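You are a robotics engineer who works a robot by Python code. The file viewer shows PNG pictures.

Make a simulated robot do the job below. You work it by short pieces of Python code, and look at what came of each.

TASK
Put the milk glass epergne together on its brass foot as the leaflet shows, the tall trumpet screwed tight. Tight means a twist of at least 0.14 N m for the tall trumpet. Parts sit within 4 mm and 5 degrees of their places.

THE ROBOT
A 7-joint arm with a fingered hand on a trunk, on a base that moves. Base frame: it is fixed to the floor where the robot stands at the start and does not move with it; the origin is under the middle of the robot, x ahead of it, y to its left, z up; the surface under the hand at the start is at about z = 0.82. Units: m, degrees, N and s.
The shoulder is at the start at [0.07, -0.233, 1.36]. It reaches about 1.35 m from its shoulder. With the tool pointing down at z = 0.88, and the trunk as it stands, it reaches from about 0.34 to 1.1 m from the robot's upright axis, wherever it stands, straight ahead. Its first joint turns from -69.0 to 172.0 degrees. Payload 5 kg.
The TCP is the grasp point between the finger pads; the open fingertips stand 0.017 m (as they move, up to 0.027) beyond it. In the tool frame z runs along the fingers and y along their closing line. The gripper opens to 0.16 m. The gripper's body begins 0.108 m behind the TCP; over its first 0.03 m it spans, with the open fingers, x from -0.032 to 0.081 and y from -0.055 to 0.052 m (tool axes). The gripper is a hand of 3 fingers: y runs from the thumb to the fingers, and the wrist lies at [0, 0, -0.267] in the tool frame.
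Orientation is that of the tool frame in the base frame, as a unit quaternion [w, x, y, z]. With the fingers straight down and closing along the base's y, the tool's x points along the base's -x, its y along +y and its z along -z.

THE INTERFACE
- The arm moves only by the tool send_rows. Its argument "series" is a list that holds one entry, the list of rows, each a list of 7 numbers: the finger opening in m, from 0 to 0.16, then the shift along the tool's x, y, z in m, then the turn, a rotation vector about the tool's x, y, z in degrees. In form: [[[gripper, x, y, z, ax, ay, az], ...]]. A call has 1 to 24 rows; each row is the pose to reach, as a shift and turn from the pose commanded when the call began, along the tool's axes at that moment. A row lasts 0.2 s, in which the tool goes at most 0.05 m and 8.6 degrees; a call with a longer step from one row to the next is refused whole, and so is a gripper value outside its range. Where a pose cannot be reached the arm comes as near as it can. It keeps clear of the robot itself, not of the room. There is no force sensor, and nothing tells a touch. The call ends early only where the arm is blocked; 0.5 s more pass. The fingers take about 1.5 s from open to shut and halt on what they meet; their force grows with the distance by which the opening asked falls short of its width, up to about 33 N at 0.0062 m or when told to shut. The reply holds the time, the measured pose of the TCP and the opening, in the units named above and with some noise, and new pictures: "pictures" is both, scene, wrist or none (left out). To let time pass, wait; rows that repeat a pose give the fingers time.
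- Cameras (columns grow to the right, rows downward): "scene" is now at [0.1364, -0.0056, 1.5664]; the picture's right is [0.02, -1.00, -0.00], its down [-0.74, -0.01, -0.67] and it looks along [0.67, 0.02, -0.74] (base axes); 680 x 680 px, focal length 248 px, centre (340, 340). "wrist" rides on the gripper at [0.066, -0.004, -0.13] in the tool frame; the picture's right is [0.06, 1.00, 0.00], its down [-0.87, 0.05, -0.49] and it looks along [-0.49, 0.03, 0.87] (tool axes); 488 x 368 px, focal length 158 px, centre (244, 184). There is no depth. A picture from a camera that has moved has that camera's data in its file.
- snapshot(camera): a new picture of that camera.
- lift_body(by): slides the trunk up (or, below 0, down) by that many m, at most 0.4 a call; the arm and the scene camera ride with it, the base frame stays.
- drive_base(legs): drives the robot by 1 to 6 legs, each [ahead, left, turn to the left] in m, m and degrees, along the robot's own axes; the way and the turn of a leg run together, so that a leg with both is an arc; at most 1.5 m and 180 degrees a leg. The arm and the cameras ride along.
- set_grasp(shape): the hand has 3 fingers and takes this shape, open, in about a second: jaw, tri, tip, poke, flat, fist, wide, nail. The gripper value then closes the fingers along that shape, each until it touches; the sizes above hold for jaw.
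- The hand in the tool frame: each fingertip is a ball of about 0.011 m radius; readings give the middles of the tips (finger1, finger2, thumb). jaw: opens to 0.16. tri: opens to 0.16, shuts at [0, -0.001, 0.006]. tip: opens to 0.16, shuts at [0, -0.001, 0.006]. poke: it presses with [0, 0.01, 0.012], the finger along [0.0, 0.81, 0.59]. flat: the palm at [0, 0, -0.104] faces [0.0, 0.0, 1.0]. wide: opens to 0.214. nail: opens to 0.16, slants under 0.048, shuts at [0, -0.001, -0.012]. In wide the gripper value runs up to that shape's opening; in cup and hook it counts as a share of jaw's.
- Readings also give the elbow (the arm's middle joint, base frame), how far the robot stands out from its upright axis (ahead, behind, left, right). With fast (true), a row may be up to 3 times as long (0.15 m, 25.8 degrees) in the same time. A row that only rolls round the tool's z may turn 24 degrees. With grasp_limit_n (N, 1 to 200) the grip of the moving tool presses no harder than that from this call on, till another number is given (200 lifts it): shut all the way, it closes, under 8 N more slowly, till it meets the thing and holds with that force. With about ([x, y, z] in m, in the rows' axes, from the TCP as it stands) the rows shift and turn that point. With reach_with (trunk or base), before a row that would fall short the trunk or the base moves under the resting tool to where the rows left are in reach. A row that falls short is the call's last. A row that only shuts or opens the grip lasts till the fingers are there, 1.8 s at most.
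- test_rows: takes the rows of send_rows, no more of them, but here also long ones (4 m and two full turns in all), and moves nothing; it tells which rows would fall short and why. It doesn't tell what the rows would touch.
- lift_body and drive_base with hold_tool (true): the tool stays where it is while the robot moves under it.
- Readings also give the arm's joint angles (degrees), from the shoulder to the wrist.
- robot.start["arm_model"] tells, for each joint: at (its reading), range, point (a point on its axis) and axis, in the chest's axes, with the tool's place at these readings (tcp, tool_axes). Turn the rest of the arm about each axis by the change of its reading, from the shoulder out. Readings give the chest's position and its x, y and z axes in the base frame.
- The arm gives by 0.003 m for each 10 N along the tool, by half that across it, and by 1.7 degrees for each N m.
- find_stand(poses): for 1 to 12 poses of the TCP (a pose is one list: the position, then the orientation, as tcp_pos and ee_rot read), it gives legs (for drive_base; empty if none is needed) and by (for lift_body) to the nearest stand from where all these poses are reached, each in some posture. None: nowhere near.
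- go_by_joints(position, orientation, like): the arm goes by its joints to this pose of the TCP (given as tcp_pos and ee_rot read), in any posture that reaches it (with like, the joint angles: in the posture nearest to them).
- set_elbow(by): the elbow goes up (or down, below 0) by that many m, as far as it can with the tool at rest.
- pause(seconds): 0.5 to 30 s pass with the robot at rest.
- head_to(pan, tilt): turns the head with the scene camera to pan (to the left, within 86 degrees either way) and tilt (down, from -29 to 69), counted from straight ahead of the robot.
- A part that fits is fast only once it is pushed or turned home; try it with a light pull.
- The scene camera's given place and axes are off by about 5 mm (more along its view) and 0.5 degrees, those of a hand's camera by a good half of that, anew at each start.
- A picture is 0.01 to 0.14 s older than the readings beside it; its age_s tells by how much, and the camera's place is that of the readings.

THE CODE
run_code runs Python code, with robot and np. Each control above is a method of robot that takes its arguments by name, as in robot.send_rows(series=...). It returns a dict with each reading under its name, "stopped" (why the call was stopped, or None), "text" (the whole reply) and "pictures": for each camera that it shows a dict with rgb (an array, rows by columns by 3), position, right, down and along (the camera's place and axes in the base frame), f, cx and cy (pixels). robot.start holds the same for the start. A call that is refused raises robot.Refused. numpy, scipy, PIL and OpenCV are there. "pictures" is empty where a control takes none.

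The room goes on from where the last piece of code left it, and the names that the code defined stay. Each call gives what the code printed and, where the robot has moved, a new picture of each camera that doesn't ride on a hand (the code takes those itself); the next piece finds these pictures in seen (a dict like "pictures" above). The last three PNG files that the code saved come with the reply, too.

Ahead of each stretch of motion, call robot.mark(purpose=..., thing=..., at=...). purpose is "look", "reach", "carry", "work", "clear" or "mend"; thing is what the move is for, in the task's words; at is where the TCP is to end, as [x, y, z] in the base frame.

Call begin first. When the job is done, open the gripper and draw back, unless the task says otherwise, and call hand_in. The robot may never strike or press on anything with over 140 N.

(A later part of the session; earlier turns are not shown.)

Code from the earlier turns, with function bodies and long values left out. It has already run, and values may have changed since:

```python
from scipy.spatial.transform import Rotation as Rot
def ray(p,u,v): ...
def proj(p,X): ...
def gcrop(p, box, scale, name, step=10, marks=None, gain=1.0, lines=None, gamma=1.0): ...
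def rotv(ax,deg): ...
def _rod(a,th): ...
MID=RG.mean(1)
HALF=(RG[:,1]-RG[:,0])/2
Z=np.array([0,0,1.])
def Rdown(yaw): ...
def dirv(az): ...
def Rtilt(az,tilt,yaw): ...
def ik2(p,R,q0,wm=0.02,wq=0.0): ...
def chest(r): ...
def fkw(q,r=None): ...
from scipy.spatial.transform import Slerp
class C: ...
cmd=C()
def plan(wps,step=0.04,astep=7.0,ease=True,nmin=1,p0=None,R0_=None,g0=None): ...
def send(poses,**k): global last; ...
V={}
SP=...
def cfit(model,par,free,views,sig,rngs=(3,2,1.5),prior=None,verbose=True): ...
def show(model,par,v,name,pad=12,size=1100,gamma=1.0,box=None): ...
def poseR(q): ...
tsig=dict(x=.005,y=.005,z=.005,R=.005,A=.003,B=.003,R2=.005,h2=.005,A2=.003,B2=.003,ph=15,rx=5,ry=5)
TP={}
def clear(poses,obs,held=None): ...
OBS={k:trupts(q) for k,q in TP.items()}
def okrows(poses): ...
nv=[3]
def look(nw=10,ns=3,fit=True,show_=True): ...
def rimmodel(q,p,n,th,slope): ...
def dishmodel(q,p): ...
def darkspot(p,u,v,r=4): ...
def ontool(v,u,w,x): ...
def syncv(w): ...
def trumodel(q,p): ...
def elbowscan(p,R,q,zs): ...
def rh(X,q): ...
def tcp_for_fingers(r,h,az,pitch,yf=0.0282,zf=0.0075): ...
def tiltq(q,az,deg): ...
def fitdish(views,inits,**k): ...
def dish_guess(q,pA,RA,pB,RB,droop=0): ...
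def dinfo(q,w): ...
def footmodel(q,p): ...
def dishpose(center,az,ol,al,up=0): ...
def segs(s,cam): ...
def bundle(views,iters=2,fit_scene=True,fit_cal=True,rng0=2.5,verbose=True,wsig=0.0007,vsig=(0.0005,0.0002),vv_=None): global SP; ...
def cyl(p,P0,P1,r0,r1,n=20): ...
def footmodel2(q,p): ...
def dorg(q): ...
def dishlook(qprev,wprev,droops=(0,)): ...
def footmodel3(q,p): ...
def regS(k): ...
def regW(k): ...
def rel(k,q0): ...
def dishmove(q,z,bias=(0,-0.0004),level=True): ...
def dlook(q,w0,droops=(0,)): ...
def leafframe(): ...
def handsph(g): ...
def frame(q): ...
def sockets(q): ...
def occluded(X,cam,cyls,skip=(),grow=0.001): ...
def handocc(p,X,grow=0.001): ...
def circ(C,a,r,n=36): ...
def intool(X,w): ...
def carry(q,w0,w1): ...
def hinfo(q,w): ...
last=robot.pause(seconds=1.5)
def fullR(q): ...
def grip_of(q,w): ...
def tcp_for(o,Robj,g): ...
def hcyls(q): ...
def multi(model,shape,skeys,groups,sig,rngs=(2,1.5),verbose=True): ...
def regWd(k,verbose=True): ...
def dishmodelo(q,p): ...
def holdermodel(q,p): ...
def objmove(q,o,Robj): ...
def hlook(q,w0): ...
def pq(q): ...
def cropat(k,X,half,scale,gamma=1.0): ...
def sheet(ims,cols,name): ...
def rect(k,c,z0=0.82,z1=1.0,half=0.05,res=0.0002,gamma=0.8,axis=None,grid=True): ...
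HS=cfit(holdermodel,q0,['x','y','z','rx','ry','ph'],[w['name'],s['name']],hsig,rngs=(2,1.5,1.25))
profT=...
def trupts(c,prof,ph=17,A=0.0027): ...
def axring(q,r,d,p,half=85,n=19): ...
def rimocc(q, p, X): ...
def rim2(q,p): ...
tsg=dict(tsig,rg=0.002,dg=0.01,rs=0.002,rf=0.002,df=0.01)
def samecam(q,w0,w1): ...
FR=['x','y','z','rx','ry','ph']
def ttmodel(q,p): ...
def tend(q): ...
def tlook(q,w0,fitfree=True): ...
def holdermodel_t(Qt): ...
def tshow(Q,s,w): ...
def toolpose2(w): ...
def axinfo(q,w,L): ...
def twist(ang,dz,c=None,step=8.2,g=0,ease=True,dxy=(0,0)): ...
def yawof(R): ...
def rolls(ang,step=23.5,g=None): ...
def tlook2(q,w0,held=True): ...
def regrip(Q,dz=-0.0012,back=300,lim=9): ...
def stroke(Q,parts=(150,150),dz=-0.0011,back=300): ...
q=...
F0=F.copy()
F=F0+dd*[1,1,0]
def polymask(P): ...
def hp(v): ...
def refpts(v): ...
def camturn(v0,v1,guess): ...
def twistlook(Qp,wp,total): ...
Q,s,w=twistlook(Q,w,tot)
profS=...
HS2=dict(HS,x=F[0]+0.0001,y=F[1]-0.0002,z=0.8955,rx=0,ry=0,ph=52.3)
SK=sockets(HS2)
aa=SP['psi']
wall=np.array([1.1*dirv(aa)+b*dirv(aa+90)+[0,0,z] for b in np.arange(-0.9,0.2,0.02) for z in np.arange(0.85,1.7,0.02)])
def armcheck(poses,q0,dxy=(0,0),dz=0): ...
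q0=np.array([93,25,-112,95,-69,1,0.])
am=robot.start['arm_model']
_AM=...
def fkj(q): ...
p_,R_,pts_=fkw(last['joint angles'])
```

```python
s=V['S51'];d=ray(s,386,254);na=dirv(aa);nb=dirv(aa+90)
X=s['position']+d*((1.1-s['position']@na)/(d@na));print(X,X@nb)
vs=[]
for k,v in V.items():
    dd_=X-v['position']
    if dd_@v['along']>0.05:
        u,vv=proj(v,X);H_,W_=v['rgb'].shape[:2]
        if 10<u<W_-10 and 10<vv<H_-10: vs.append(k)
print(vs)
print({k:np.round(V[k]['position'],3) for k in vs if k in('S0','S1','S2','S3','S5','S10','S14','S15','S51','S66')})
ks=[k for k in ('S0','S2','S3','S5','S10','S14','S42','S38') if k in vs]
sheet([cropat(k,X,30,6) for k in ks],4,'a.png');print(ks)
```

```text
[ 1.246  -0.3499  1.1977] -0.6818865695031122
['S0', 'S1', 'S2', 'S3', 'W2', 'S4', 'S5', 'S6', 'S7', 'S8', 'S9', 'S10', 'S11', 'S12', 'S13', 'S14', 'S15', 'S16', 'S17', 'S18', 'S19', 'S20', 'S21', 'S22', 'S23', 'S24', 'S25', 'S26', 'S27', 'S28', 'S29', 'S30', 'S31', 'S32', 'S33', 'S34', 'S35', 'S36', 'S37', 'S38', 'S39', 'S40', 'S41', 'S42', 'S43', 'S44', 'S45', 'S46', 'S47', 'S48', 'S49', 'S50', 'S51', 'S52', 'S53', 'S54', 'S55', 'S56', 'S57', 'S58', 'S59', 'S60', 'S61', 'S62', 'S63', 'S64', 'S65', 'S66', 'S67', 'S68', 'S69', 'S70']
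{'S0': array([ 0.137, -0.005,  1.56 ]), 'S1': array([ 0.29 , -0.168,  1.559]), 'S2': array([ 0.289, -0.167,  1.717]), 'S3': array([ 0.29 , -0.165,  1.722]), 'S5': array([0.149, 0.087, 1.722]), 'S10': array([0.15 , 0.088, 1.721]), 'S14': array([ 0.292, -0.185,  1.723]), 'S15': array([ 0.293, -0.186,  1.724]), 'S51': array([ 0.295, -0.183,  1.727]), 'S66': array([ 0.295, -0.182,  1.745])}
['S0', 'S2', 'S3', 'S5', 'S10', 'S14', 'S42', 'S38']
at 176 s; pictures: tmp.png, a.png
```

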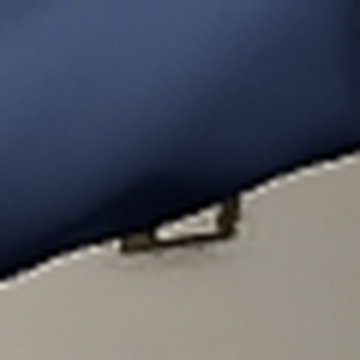

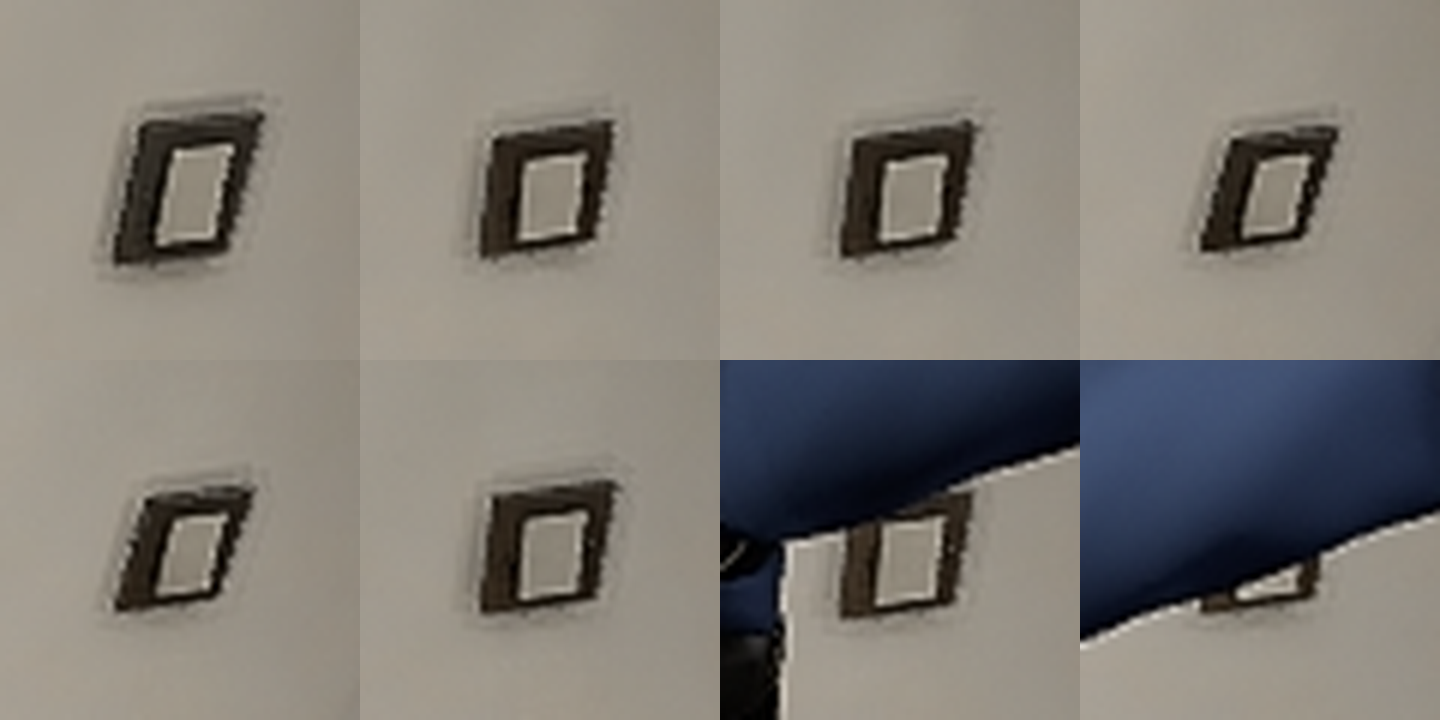

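```python
obs_=[]
for k,(a_,b_) in (('S0',(141,123)),('S2',(133,135)),('S5',(152,137)),('S14',(135,135))):
    u,vv=proj(V[k],X);obs_.append((V[k],int(u-30)+a_/6,int(vv-30)+b_/6))
A_=np.zeros((3,3));B_=np.zeros(3)
for v,u,vv in obs_:
    d=ray(v,u,vv);M=np.eye(3)-np.outer(d,d);A_+=M;B_+=M@v['position']
Xs=np.linalg.solve(A_,B_);print('switch a,b,z',Xs@na,Xs@nb,Xs[2])
_hs=handsph
def handsph2(g): return np.vstack([_hs(g),[(0,0,-0.31,0.045),(0,0,-0.36,0.048)]])
def mind(poses,P,held=None):
    m=9
    for p,R,g in poses:
        h=handsph2(g) if held is None else np.vstack([handsph2(g),held]);c=h[:,:3]@R.T+p
        m=min(m,(np.linalg.norm(c[:,None]-P[None],axis=2).min(1)-h[:,3]).min())
    return m
def walld(poses): return min((1.1-((handsph2(g)[:,:3]@R.T+p)@na+handsph2(g)[:,3])).min() for p,R,g in poses)
m,a=SK[0];az=52.3
for yw in (232,217,202,187,172):
  for rel in (0,8,15):
    # hand turned about its own y so that it leans less outward
    Rc_=Rtilt(az,30,yw);Ra=Rc_@rotv([0,1,0],rel);Rb_=Rc_@rotv([0,1,0],-rel);R=Ra if -Ra[2,2]>-Rb_[2,2] else Rb_
    path=[(np.array([F[0],F[1],1.05])*(1-x)+x*(m+a*0.105),Slerp([0,1],Rot.from_matrix([Rdown(yw),R]))(x).as_matrix(),0.016) for x in np.linspace(0,1,8)]+[(m+a*s_,R,0.016) for s_ in (0.09,0.075,0.06)]+[(m+a*s_,R,0.085) for s_ in (0.06,0.09,0.12,0.15)]
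    qq=q0.copy();qq[6]=72.5-yw;qs,em,P=armcheck(path,qq)
    cam=path[7][0]+R@[0.066,-0.004,-0.13]
    print(yw,rel,'err',round(em,4),np.round(qs[7]),np.round(qs[-1]),'TT',round(mind(path[7:],OBS['TT']),3),'leaf',round(mind(path[7:],OBS['leaf']),3),'wall',round(walld(path[7:]),3),'dish',round(mind(path[7:],OBS['dish']),3))
```

```text
switch a,b,z 1.0993262131022186 -0.6405743226520175 1.2368648963598963
232 0 err 0.0154 [  97.  -12. -147.   57.  -74.   43. -172.] [ 100.  -13. -147.   57.  -75.   46. -172.] TT 0.028 leaf 0.026 wall -0.003 dish 0.02
232 8 err 0.0001 [  97.   -5. -136.   63.  -73.   32. -169.] [ 101.   -8. -141.   62.  -70.   40. -168.] TT 0.028 leaf 0.046 wall 0.034 dish 0.02
232 15 err 0.0001 [  98.    2. -130.   71.  -69.   24. -165.] [ 102.   -1. -134.   69.  -67.   30. -164.] TT 0.024 leaf 0.064 wall 0.067 dish 0.02
217 0 err 0.0003 [  94.  -13. -145.   51.  -80.   43. -163.] [  96.  -15. -147.   47.  -84.   47. -168.] TT 0.024 leaf 0.034 wall -0.003 dish 0.025
217 8 err 0.0001 [  97.   -4. -134.   63.  -75.   29. -155.] [ 100.   -8. -138.   62.  -74.   35. -155.] TT 0.023 leaf 0.049 wall 0.04 dish 0.024
217 15 err 0.0 [  97.    2. -128.   71.  -72.   19. -150.] [ 101.   -1. -131.   70.  -71.   25. -150.] TT 0.023 leaf 0.065 wall 0.079 dish 0.023
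202 0 err 0.0003 [  94.  -13. -144.   51.  -81.   42. -149.] [  96.  -15. -147.   47.  -84.   47. -153.] TT 0.02 leaf 0.048 wall -0.003 dish 0.015
202 8 err 0.0001 [  96.   -5. -134.   63.  -77.   27. -140.] [ 100.   -8. -138.   61.  -76.   33. -140.] TT 0.02 leaf 0.057 wall 0.044 dish 0.013
202 15 err 0.0 [  97.    0. -129.   72.  -74.   17. -135.] [ 101.   -2. -131.   70.  -73.   22. -135.] TT 0.016 leaf 0.069 wall 0.085 dish 0.012
187 0 err 0.0002 [  94.  -12. -144.   50.  -82.   41. -134.] [  96.  -15. -147.   47.  -84.   47. -138.] TT 0.009 leaf 0.056 wall -0.003 dish 0.005
187 8 err 0.0001 [  96.   -6. -135.   62.  -78.   26. -125.] [  99.   -9. -138.   61.  -77.   33. -126.] TT 0.011 leaf 0.063 wall 0.044 dish 0.004
187 15 err 0.0 [  97.   -2. -130.   71.  -76.   16. -120.] [ 100.   -5. -133.   69.  -75.   21. -120.] TT 0.006 leaf 0.066 wall 0.084 dish 0.003
172 0 err 0.0002 [  94.  -12. -143.   50.  -82.   41. -119.] [  96.  -16. -147.   47.  -84.   47. -123.] TT -0.004 leaf 0.042 wall -0.003 dish -0.001
172 8 err 0.0001 [  96.   -8. -136.   61.  -79.   27. -111.] [  99.  -11. -140.   59.  -79.   33. -112.] TT -0.003 leaf 0.047 wall 0.042 dish -0.001
172 15 err 0.0001 [  97.   -5. -133.   68.  -77.   17. -106.] [ 100.   -8. -135.   67.  -77.   22. -106.] TT -0.002 leaf 0.052 wall 0.082 dish -0.001
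at 176 s; pictures: none, as the robot has not moved
```

```python
for nm in ('T1','T2','T3'): OBS[nm]=trupts([TP[nm]['x'],TP[nm]['y'],0.975],profS,16,0.003)
OBS.pop('wall',None)
pc=np.array([cmd.p[0],cmd.p[1],1.040]);y0=yawof(cmd.R)-360;print(y0)
pc=pc+cmd.R@np.array([-0.0003,0.0015,0])
rel=[(cmd.p+[0,0,0.001],Rdown(y0+2),0.03),(pc,Rdown(y0+3),0.06),(pc,Rdown(y0+3),0.09),(pc+[0,0,0.004],Rdown(y0+3),0.115)]
up=plan([(pc+[0,0,0.05],Rdown(y0+8),0.125),(pc+[0,0,0.105],Rdown(y0+18),0.125)],step=0.03,p0=rel[-1][0],R0_=rel[-1][1],g0=0.115,ease=False)
c2=np.array([TP['T2']['x'],TP['T2']['y'],0.975]);pre2=c2+[0,0,0.048]
go=plan([(pc+[-0.03,0.035,0.125],Rdown(y0+30),0.115),(np.array([0.74,-0.06,1.13]),Rdown(40),0.10),(pre2+[0.015,-0.017,0.025],Rdown(73),0.095),(pre2,Rdown(76),0.095)],step=0.042,astep=8,p0=up[-1][0],R0_=up[-1][1],g0=0.125)
clear(rel[1:]+up+go,OBS);print(len(rel+up),len(go),okrows(rel+up+go[:16]))
dn=[(c2+[0,0,z],Rdown(76),0.095) for z in (0.02,-0.01,-0.05)]
qs,em,P=armcheck(rel+up+go+dn,last['joint angles']);print(em);print(np.round(qs[::3]));print(np.round(qs[-1]))
print(okrows([up[-1],go[5],go[10],go[-1]]+dn))
```

```text
-30.998685621327752
{'T1': (0.046, 21), 'T2': (0.032, 21), 'T3': (0.053, 21), 'TT': (0.003, 0), 'leaf': (0.139, 2), 'dish': (0.089, 1)}
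8 15 OK
1.8670150882743842e-05
[[  94.   26. -114.   95.  -68.    2.   98.]
 [  95.   25. -115.   95.  -67.    3.   98.]
 [ 103.   25. -116.   98.  -68.    8.   90.]
 [ 108.   23. -117.  103.  -67.   11.   80.]
 [ 108.   16. -117.  110.  -64.    9.   73.]
 [ 107.    7. -116.  114.  -62.    6.   65.]
 [ 104.   -4. -115.  113.  -60.    3.   56.]
 [  99.  -13. -116.  109.  -61.   -1.   45.]
 [  91.  -14. -118.  105.  -62.   -6.   41.]]
[  87.  -14. -120.  102.  -62.   -9.   39.]
OK
at 176 s; pictures: scene
```

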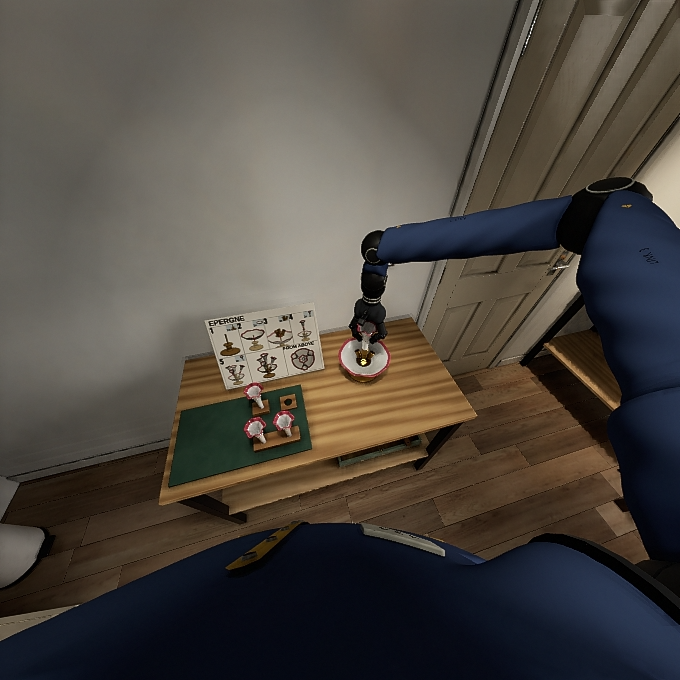

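```python
robot.mark(purpose='clear',thing='tall trumpet',at=list(np.round(up[-1][0],3)))
send(rel+up,grasp_limit_n=12)
s,w=look(show_=False);regS(nv[0]);regWd(nv[0]);w71=w
gcrop(w,(0,0,488,368),2.5,'a.png',step=0,gamma=0.8)
g2=c2+[0,0,-0.05]
robot.mark(purpose='reach',thing='side trumpet',at=list(np.round(g2,3)))
send(go)
s,w=look();regS(nv[0])
q=cfit(trumodel,dict(TP['T2']),['x','y','z','ph'],[w['name']],tsig,rngs=(4,2,1.5));pq(q)
print('in tool',intool(dorg(q),w))
```

```text
t 179.6 stopped None tcp [ 0.9302 -0.2666  1.1451] err mm [-1.6 -0.1  0.1] rot err [0.13 0.1  0.03] w 0.1231 q [104.1, 25.6, -114.8, 99.5, -69.6, 9.4, 86.2] trunk [-0.927, 0.013]
views 71
Traceback (most recent call last):
  File "code133", line 4, in <module>
    s,w=look(show_=False);regS(nv[0]);regWd(nv[0]);w71=w
                          ~~~~^^^^^^^
  File "code62", line 2, in regS
    def regS(k): bundle(['S%s'%k],fit_scene=False,fit_cal=False,vsig=(0.002,0.001),verbose=False)
                 ~~~~~~^^^^^^^^^^^^^^^^^^^^^^^^^^^^^^^^^^^^^^^^^^^^^^^^^^^^^^^^^^^^^^^^^^^^^^^^^^
  File "code52", line 46, in bundle
    s0=np.array([SP[k] for k in SK]);sc=np.array([1.0 if 'psi' in k or 'tilt' in k or k in('eS','eW') else 0.01 for k in SK])
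                 ~~^^^
TypeError: unhashable type: 'numpy.ndarray'
at 180 s; pictures: scene
```

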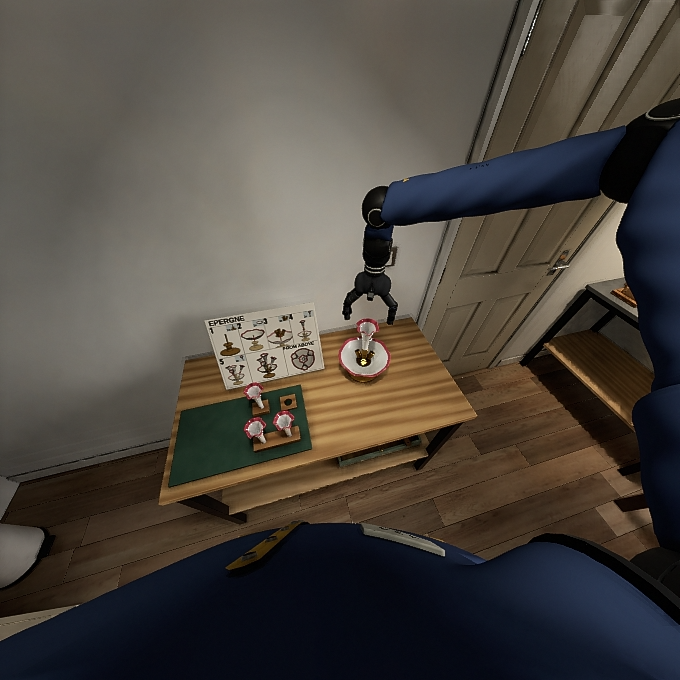

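```python
SOCK=sockets(HS2);SK=list(SP.keys())
regS(71);regWd(71);w71=V['W71']
gcrop(w71,(0,0,488,368),2.5,'a.png',step=0,gamma=0.8)
print(V['S71']['dv'],V['S70']['dv'])
g2=c2+[0,0,-0.05]
robot.mark(purpose='reach',thing='side trumpet',at=list(np.round(g2,3)))
send(go)
s,w=look();regS(nv[0])
q=cfit(trumodel,dict(TP['T2']),['x','y','z','ph'],[w['name']],tsig,rngs=(4,2,1.5));pq(q)
print('in tool',intool(dorg(q),w))
```

```text
regW 71 [ 0.  -0.3 -0.6] dish ph 43.4 n 161 34.0
[-0.0001  0.0002  0.0001 -0.0001  0.0001 -0.    ] [-0.      0.0001  0.0002 -0.0001  0.0001  0.    ]
t 183.7 stopped None tcp [0.5994 0.0913 1.021 ] err mm [-0.8 -0.7 -2. ] rot err [-0.07  0.09  0.19] w 0.0962 q [96.8, -13.7, -116.0, 108.3, -61.9, -2.1, 44.1] trunk [-0.927, 0.013]
views 72
x=0.5997(0.0001) y=0.0918(0.0001) z=0.9743(0.0004) ph=16.4470(0.4426) cost 23.3
  W72/in:92 -0.02/0.18 W72/out:67 0.03/0.40
{'x': 0.5997, 'y': 0.0918, 'z': 0.9743, 'R': 0.0295, 'A': 0.0022, 'B': -0.0023, 'R2': 0.0224, 'h2': -0.0054, 'A2': 0.0025, 'B2': -0.0014, 'ph': 16.447, 'h': 0.0, 'rho': 0.0022, 'rx': 0.0, 'ry': 0.0}
in tool [-0.0019 -0.0016  0.0459]
at 184 s; pictures: scene, a.png, w.png
```

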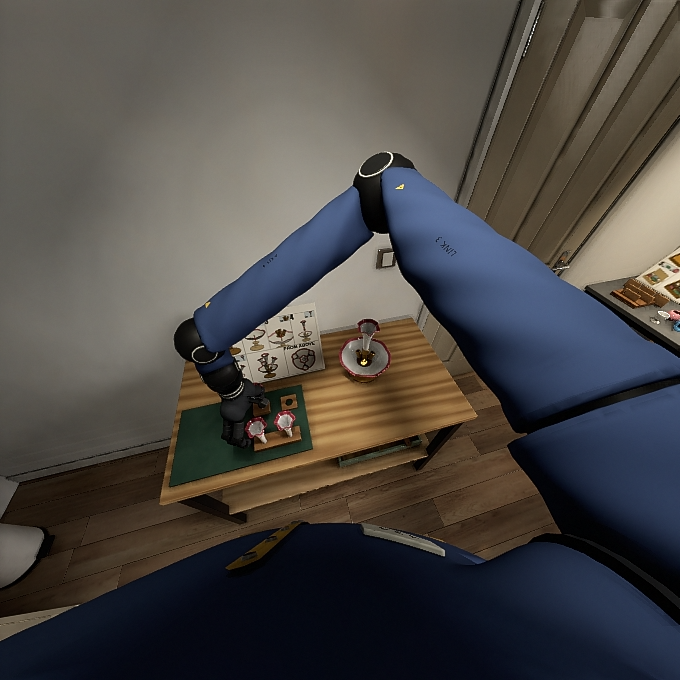

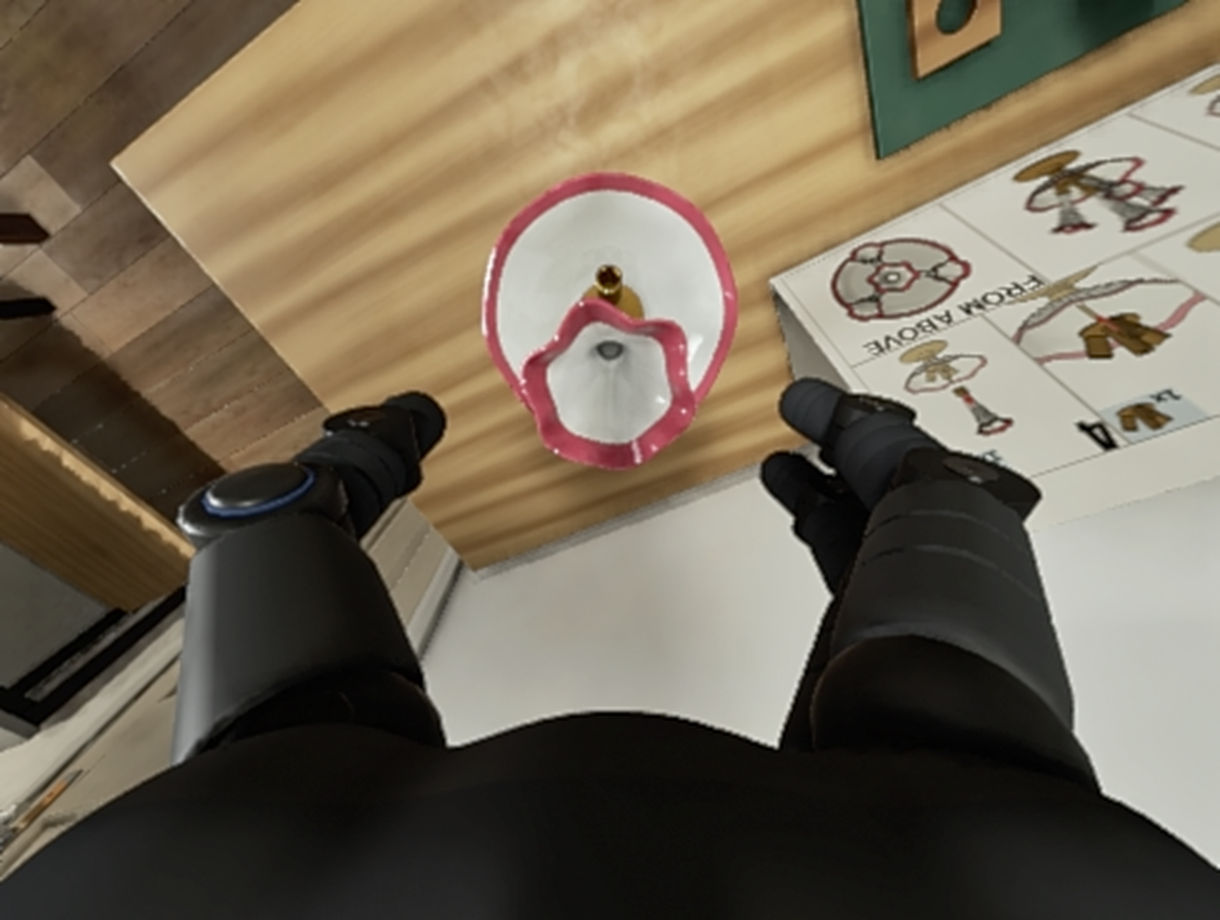

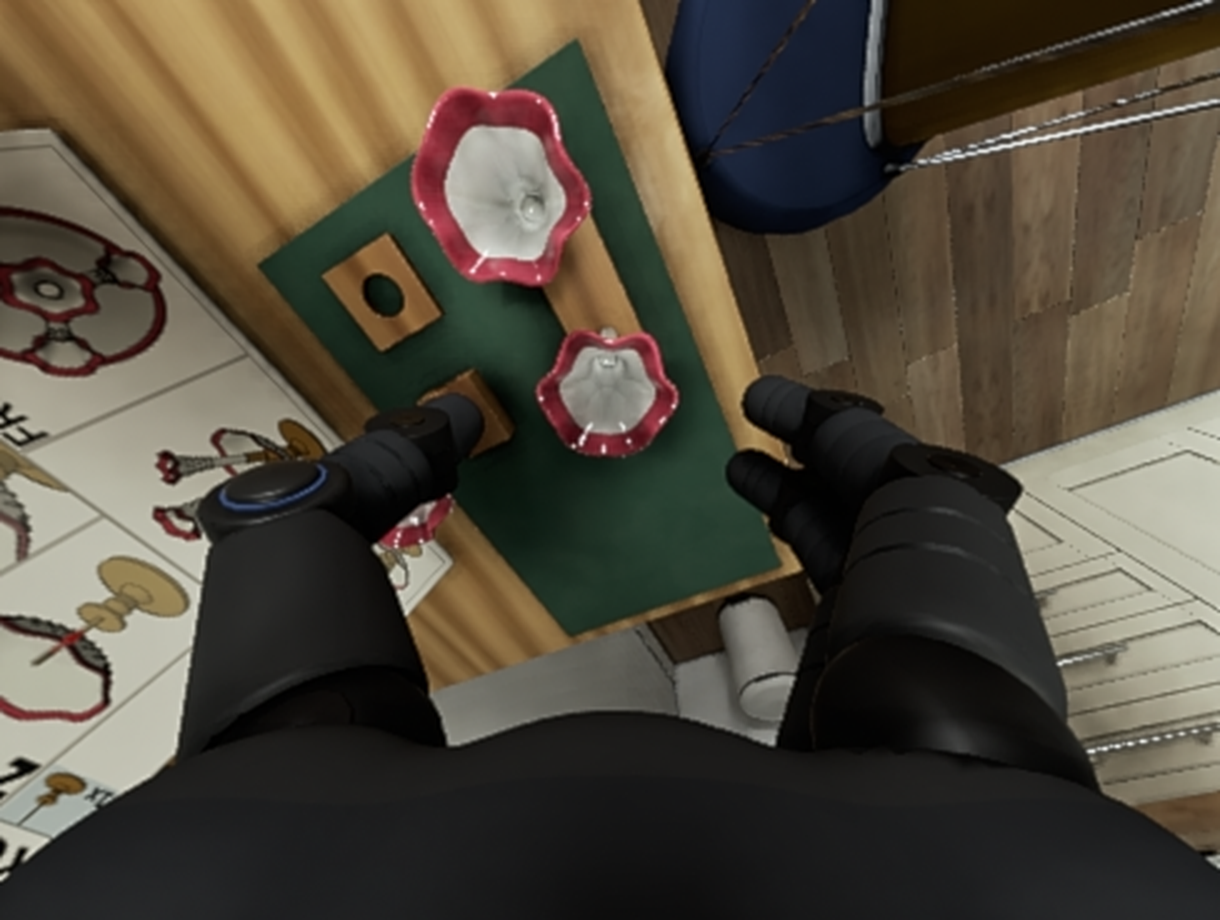

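```python
def rimonly(q,p): return rim2(q,p)
w72=w
qA=cfit(rimonly,q,['x','y','z','ph','R','A','B','R2','h2','A2','B2','rho'],['W72'],tsg,rngs=(3,2,1.5,1.25),prior={'z':(0.9745,0.0007),'rho':(0.0014,0.0003)})
qB=cfit(rimonly,dict(qA,x=TP['T1']['x'],y=TP['T1']['y']),['x','y','z','ph'],['W72'],tsg,rngs=(4,3,2,1.5,1.25))
it=intool(dorg(qA),w);print(it)
def descend(it,tgt,Rg,obsk,g_open=0.098,g_end=0.06):
    cc=cmd.p+cmd.R@it;pg=cc-Rg@np.array(tgt);p0=cmd.p.copy();ax=Z
    poses=plan([(pg+Z*(p0[2]-pg[2]-0.018),Rg,g_open),(pg+Z*0.038,Rg,g_open-0.003),(pg,Rg,g_end)],step=0.022)
    clear(poses,dict(OBS,**{obsk:trupts(cc,profS,16,0.003)}));print(okrows(poses),len(poses));return poses
poses=descend(it,[-0.0003,0.0015,-0.052],Rdown(76),'T2')
send(poses)
s,w=look();regS(nv[0])
qC=cfit(rimonly,qA,FR,[w['name']],tsg,rngs=(5,3,2,1.5));w73=w
print('in tool',intool(dorg(qC),w),last['fingertips'])
show(rimonly,qC,w['name'],'a.png',size=1000,pad=30,gamma=0.7)
```

```text
x=0.5998(0.0001) y=0.0924(0.0003) z=0.9745(0.0007) ph=16.4565(0.3258) R=0.0304(0.0003) A=0.0033(0.0004) B=-0.0027(0.0001) R2=0.0227(0.0001) h2=-0.0079(0.0004) A2=0.0022(0.0004) B2=-0.0014(0.0001) rho=0.0014(0.0003) cost 8.6
  W72/in:94 -0.02/0.11 W72/out:71 0.03/0.20
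x=0.6253(0.0001) y=0.0052(0.0001) z=0.9733(0.0002) ph=16.0481(0.2907) cost 20.8
  W72/in:95 0.06/0.13 W72/out:65 -0.11/0.31
[-0.0025 -0.0016  0.0458]
{'T1': (0.035, 5), 'T2': (0.012, 5), 'T3': (0.033, 5), 'TT': (0.374, 0), 'leaf': (0.227, 4), 'dish': (0.316, 5)}
OK 6
t 185.4 stopped None tcp [0.6034 0.0906 0.9234] err mm [-0.3 -2.8 -1.8] rot err [-0.07  0.09  0.19] w 0.06 q [85.2, -12.8, -118.2, 101.7, -64.4, -9.9, 37.6] trunk [-0.927, 0.013]
views 73
x=0.5997(0.0001) y=0.0926(0.0001) z=0.9733(0.0002) rx=-0.2081(0.2411) ry=0.1369(0.2394) ph=15.6396(0.2664) cost 30.6
  W73/in:64 0.03/0.27 W73/out:55 -0.08/0.48
in tool [-0.0023  0.0008 -0.0519] [[0.016, 0.0416, 0.0062], [-0.0149, 0.0411, 0.0061], [-0.0005, -0.0419, 0.0052]]
at 185 s; pictures: scene, w.png, a.png
```

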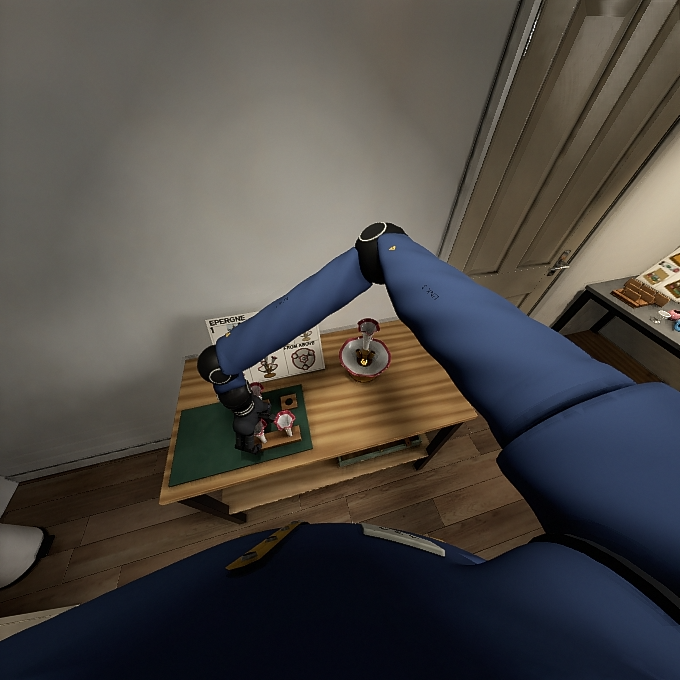

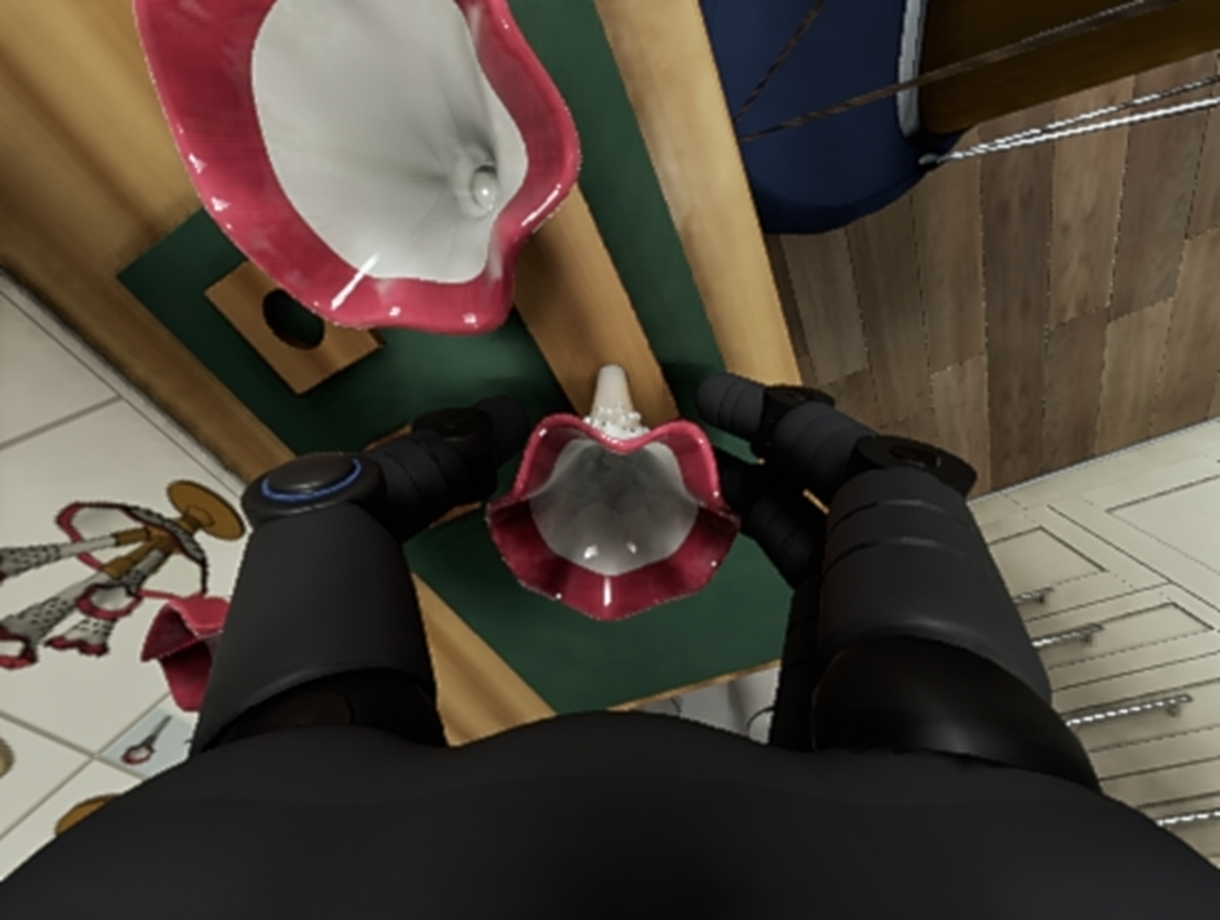

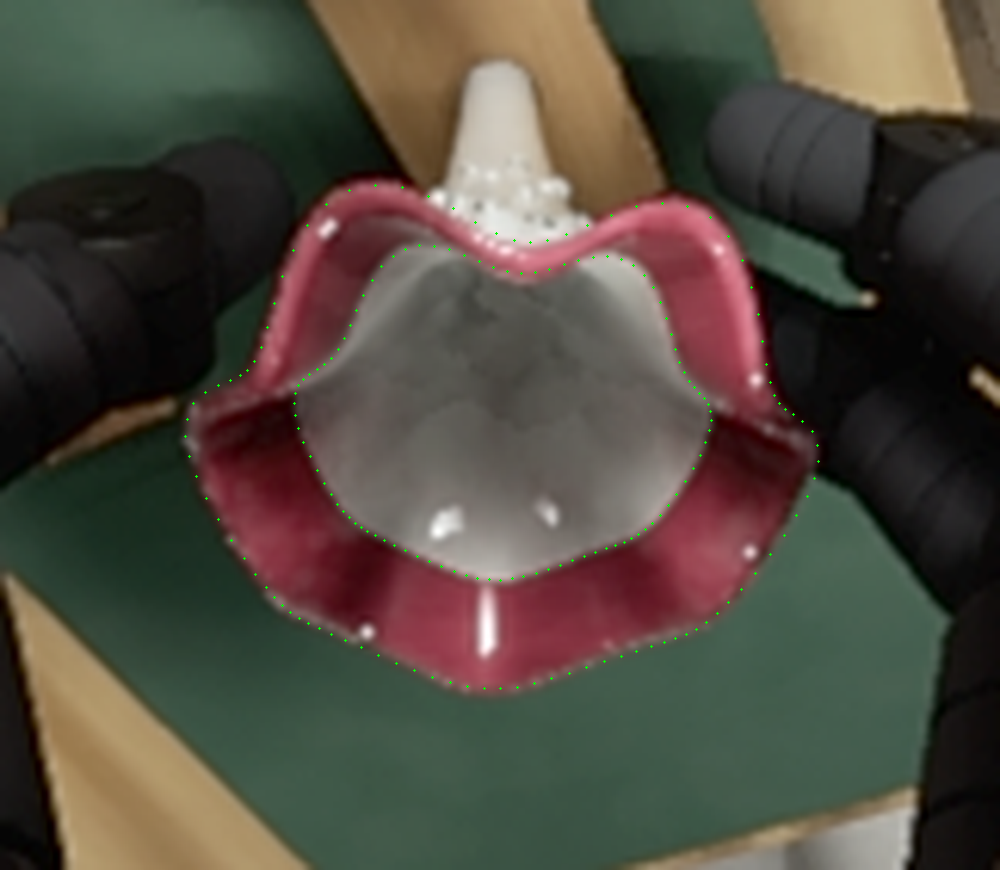

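```python
shS=multi(rimonly,{k:v for k,v in qC.items() if k[0]!='_'},['R','A','B','R2','h2','A2','B2'],{'a':(dict(qA,rx=0,ry=0),['x','y','z','ph'],['W72']),'b':(dict(qC,rx=0,ry=0),['x','y','z','ph'],['W73'])},tsg,rngs=(2,1.5,1.25))
qC=shS['b'];it=intool(dorg(qC),w73);print(it)
p1=cmd.p+cmd.R@np.array([it[0]+0.0004,it[1]-0.0015,0])
send([(p1,cmd.R,0.04),(p1,cmd.R,0.0)],grasp_limit_n=14)
s,w=look(show_=False)
qD=cfit(rimonly,samecam(qC,w73,w),FR,[w['name']],tsg,rngs=(5,3,2,1.5),verbose=False);axinfo(qD,w,0.1445);print(last['fingertips']);w74=w
show(rimonly,qD,w['name'],'a.png',size=1000,pad=30,gamma=0.7)
```

```text
{'R': 0.0316, 'A': 0.0042, 'B': -0.003, 'R2': 0.0236, 'h2': -0.0085, 'A2': 0.0026, 'B2': -0.0015} 27.5
  a {'x': 0.6003, 'y': 0.0951, 'z': 0.9673, 'rx': 0.0, 'ry': 0.0, 'ph': 16.5108}
  b {'x': 0.6001, 'y': 0.0954, 'z': 0.97, 'rx': 0.0, 'ry': 0.0, 'ph': 16.0557}
[-0.0051  0.001  -0.0487]
t 187.3 stopped None tcp [0.6033 0.0955 0.9234] err mm [-2.  -2.3 -1.8] rot err [-0.14  0.18  0.03] w 0.0172 q [85.1, -13.1, -118.0, 101.0, -64.5, -9.7, 37.3] trunk [-0.927, 0.013]
views 74
 rim in tool [ -0.9   2.3 -48.7] end in tool [-0.2  1.8 95.8] spin in tool -117.2 tilt -0.53 0.02 ph 13.4 cost 16.8 n {'in': 66, 'out': 50} | tcp(reg)-cmd [-2.2 -0.9 -1.3]
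[[0.0151, 0.0214, 0.0058], [-0.015, 0.0145, 0.0064], [0.0, -0.022, 0.0053]]
at 187 s; pictures: scene, a.png
```

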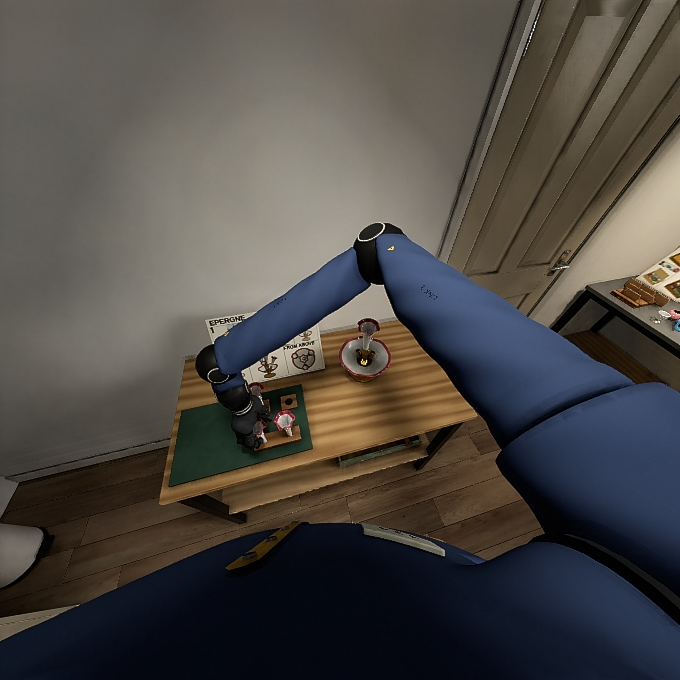

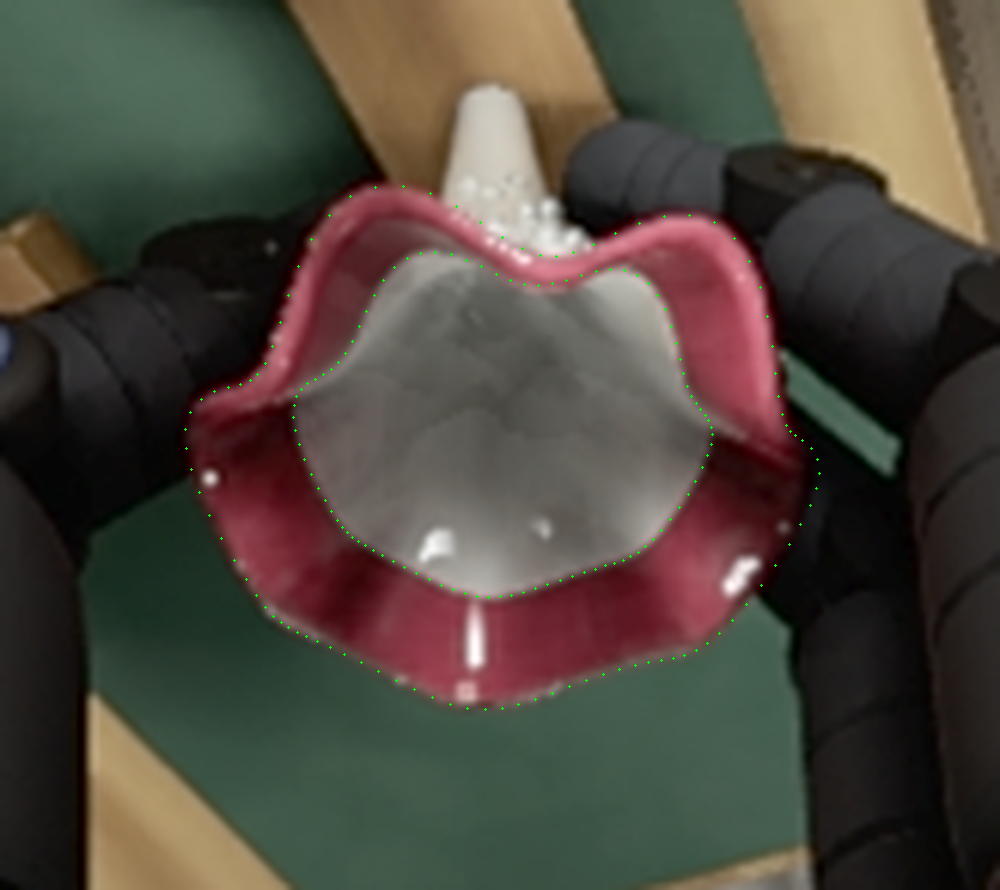

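```python
shS=multi(rimonly,{k:v for k,v in qA.items() if k[0]!='_'},['R','A','B','R2','h2','A2','B2'],{'a':(dict(qA,rx=0,ry=0,z=0.9742),['x','y','ph'],['W72']),'b':(dict(qA,rx=0,ry=0,z=0.9738,x=0.5997,y=0.0926),['x','y','ph'],['W73'])},tsg,rngs=(3,2,1.5,1.25))
qC=shS['b'];print(intool(dorg(qC),w73))
qD=cfit(rimonly,samecam(qC,w73,w74),FR,['W74'],tsg,rngs=(5,3,2,1.5),verbose=False);axinfo(qD,w74,0.1445)
m292,a292=SOCK[2]
robot.mark(purpose='carry',thing='side trumpet',at=list(np.round(m292+a292*0.062,3)))
p0=cmd.p.copy()
send([(p0+[0,0,z],cmd.R,0.0) for z in (0.003,0.008,0.015,0.023,0.033,0.046,0.058,0.064)],grasp_limit_n=16)
s,w=look();regS(nv[0]);w75=w
qE=cfit(rimonly,samecam(qD,w74,w),FR,[w['name']],tsg,rngs=(5,3,2,1.5),verbose=False);axinfo(qE,w,0.1445);print(last['fingertips'])
gcrop(w,(220,115,275,175),16,'a.png',step=0,gamma=0.8)
u,v=proj(s,dorg(qE)-[0,0,0.13]);gcrop(s,(int(u-25),int(v-35),int(u+25),int(v+20)),16,'b.png',step=0,gamma=0.7,marks=[proj(s,dorg(qE)-poseR(qE)[:,2]*0.1445)])
```

```text
{'R': 0.0302, 'A': 0.0039, 'B': -0.0029, 'R2': 0.0227, 'h2': -0.0083, 'A2': 0.0024, 'B2': -0.0014} 32.4
  a {'x': 0.5998, 'y': 0.0926, 'z': 0.9742, 'rx': 0.0, 'ry': 0.0, 'ph': 16.5233}
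  b {'x': 0.5996, 'y': 0.0924, 'z': 0.9738, 'rx': 0.0, 'ry': 0.0, 'ph': 16.0232}
[-0.0021  0.0008 -0.0525]
 rim in tool [  1.8   2.  -52.2] end in tool [ 2.2  1.8 92.3] spin in tool -117.1 tilt -0.42 0.09 ph 13.4 cost 17.0 n {'in': 66, 'out': 52} | tcp(reg)-cmd [-2.2 -0.9 -1.3]
t 189.3 stopped None tcp [0.6031 0.0956 0.9865] err mm [-2.2 -2.2 -2.7] rot err [-0.14  0.18  0.03] w 0.0148 q [89.2, -12.1, -113.4, 105.1, -67.8, -6.7, 40.2] trunk [-0.927, 0.013]
views 75
 rim in tool [  4.2   4.5 -52.9] end in tool [ 0.1  1.5 91.5] spin in tool -114.1 tilt 1.09 -1.43 ph 10.4 cost 24.8 n {'in': 71, 'out': 52} | tcp(reg)-cmd [-4.  -2.8 -3.8]
[[0.015, 0.0201, 0.006], [-0.0151, 0.011, 0.0067], [-0.0005, -0.0184, 0.0043]]
at 189 s; pictures: scene, w.png, a.png, b.png
```

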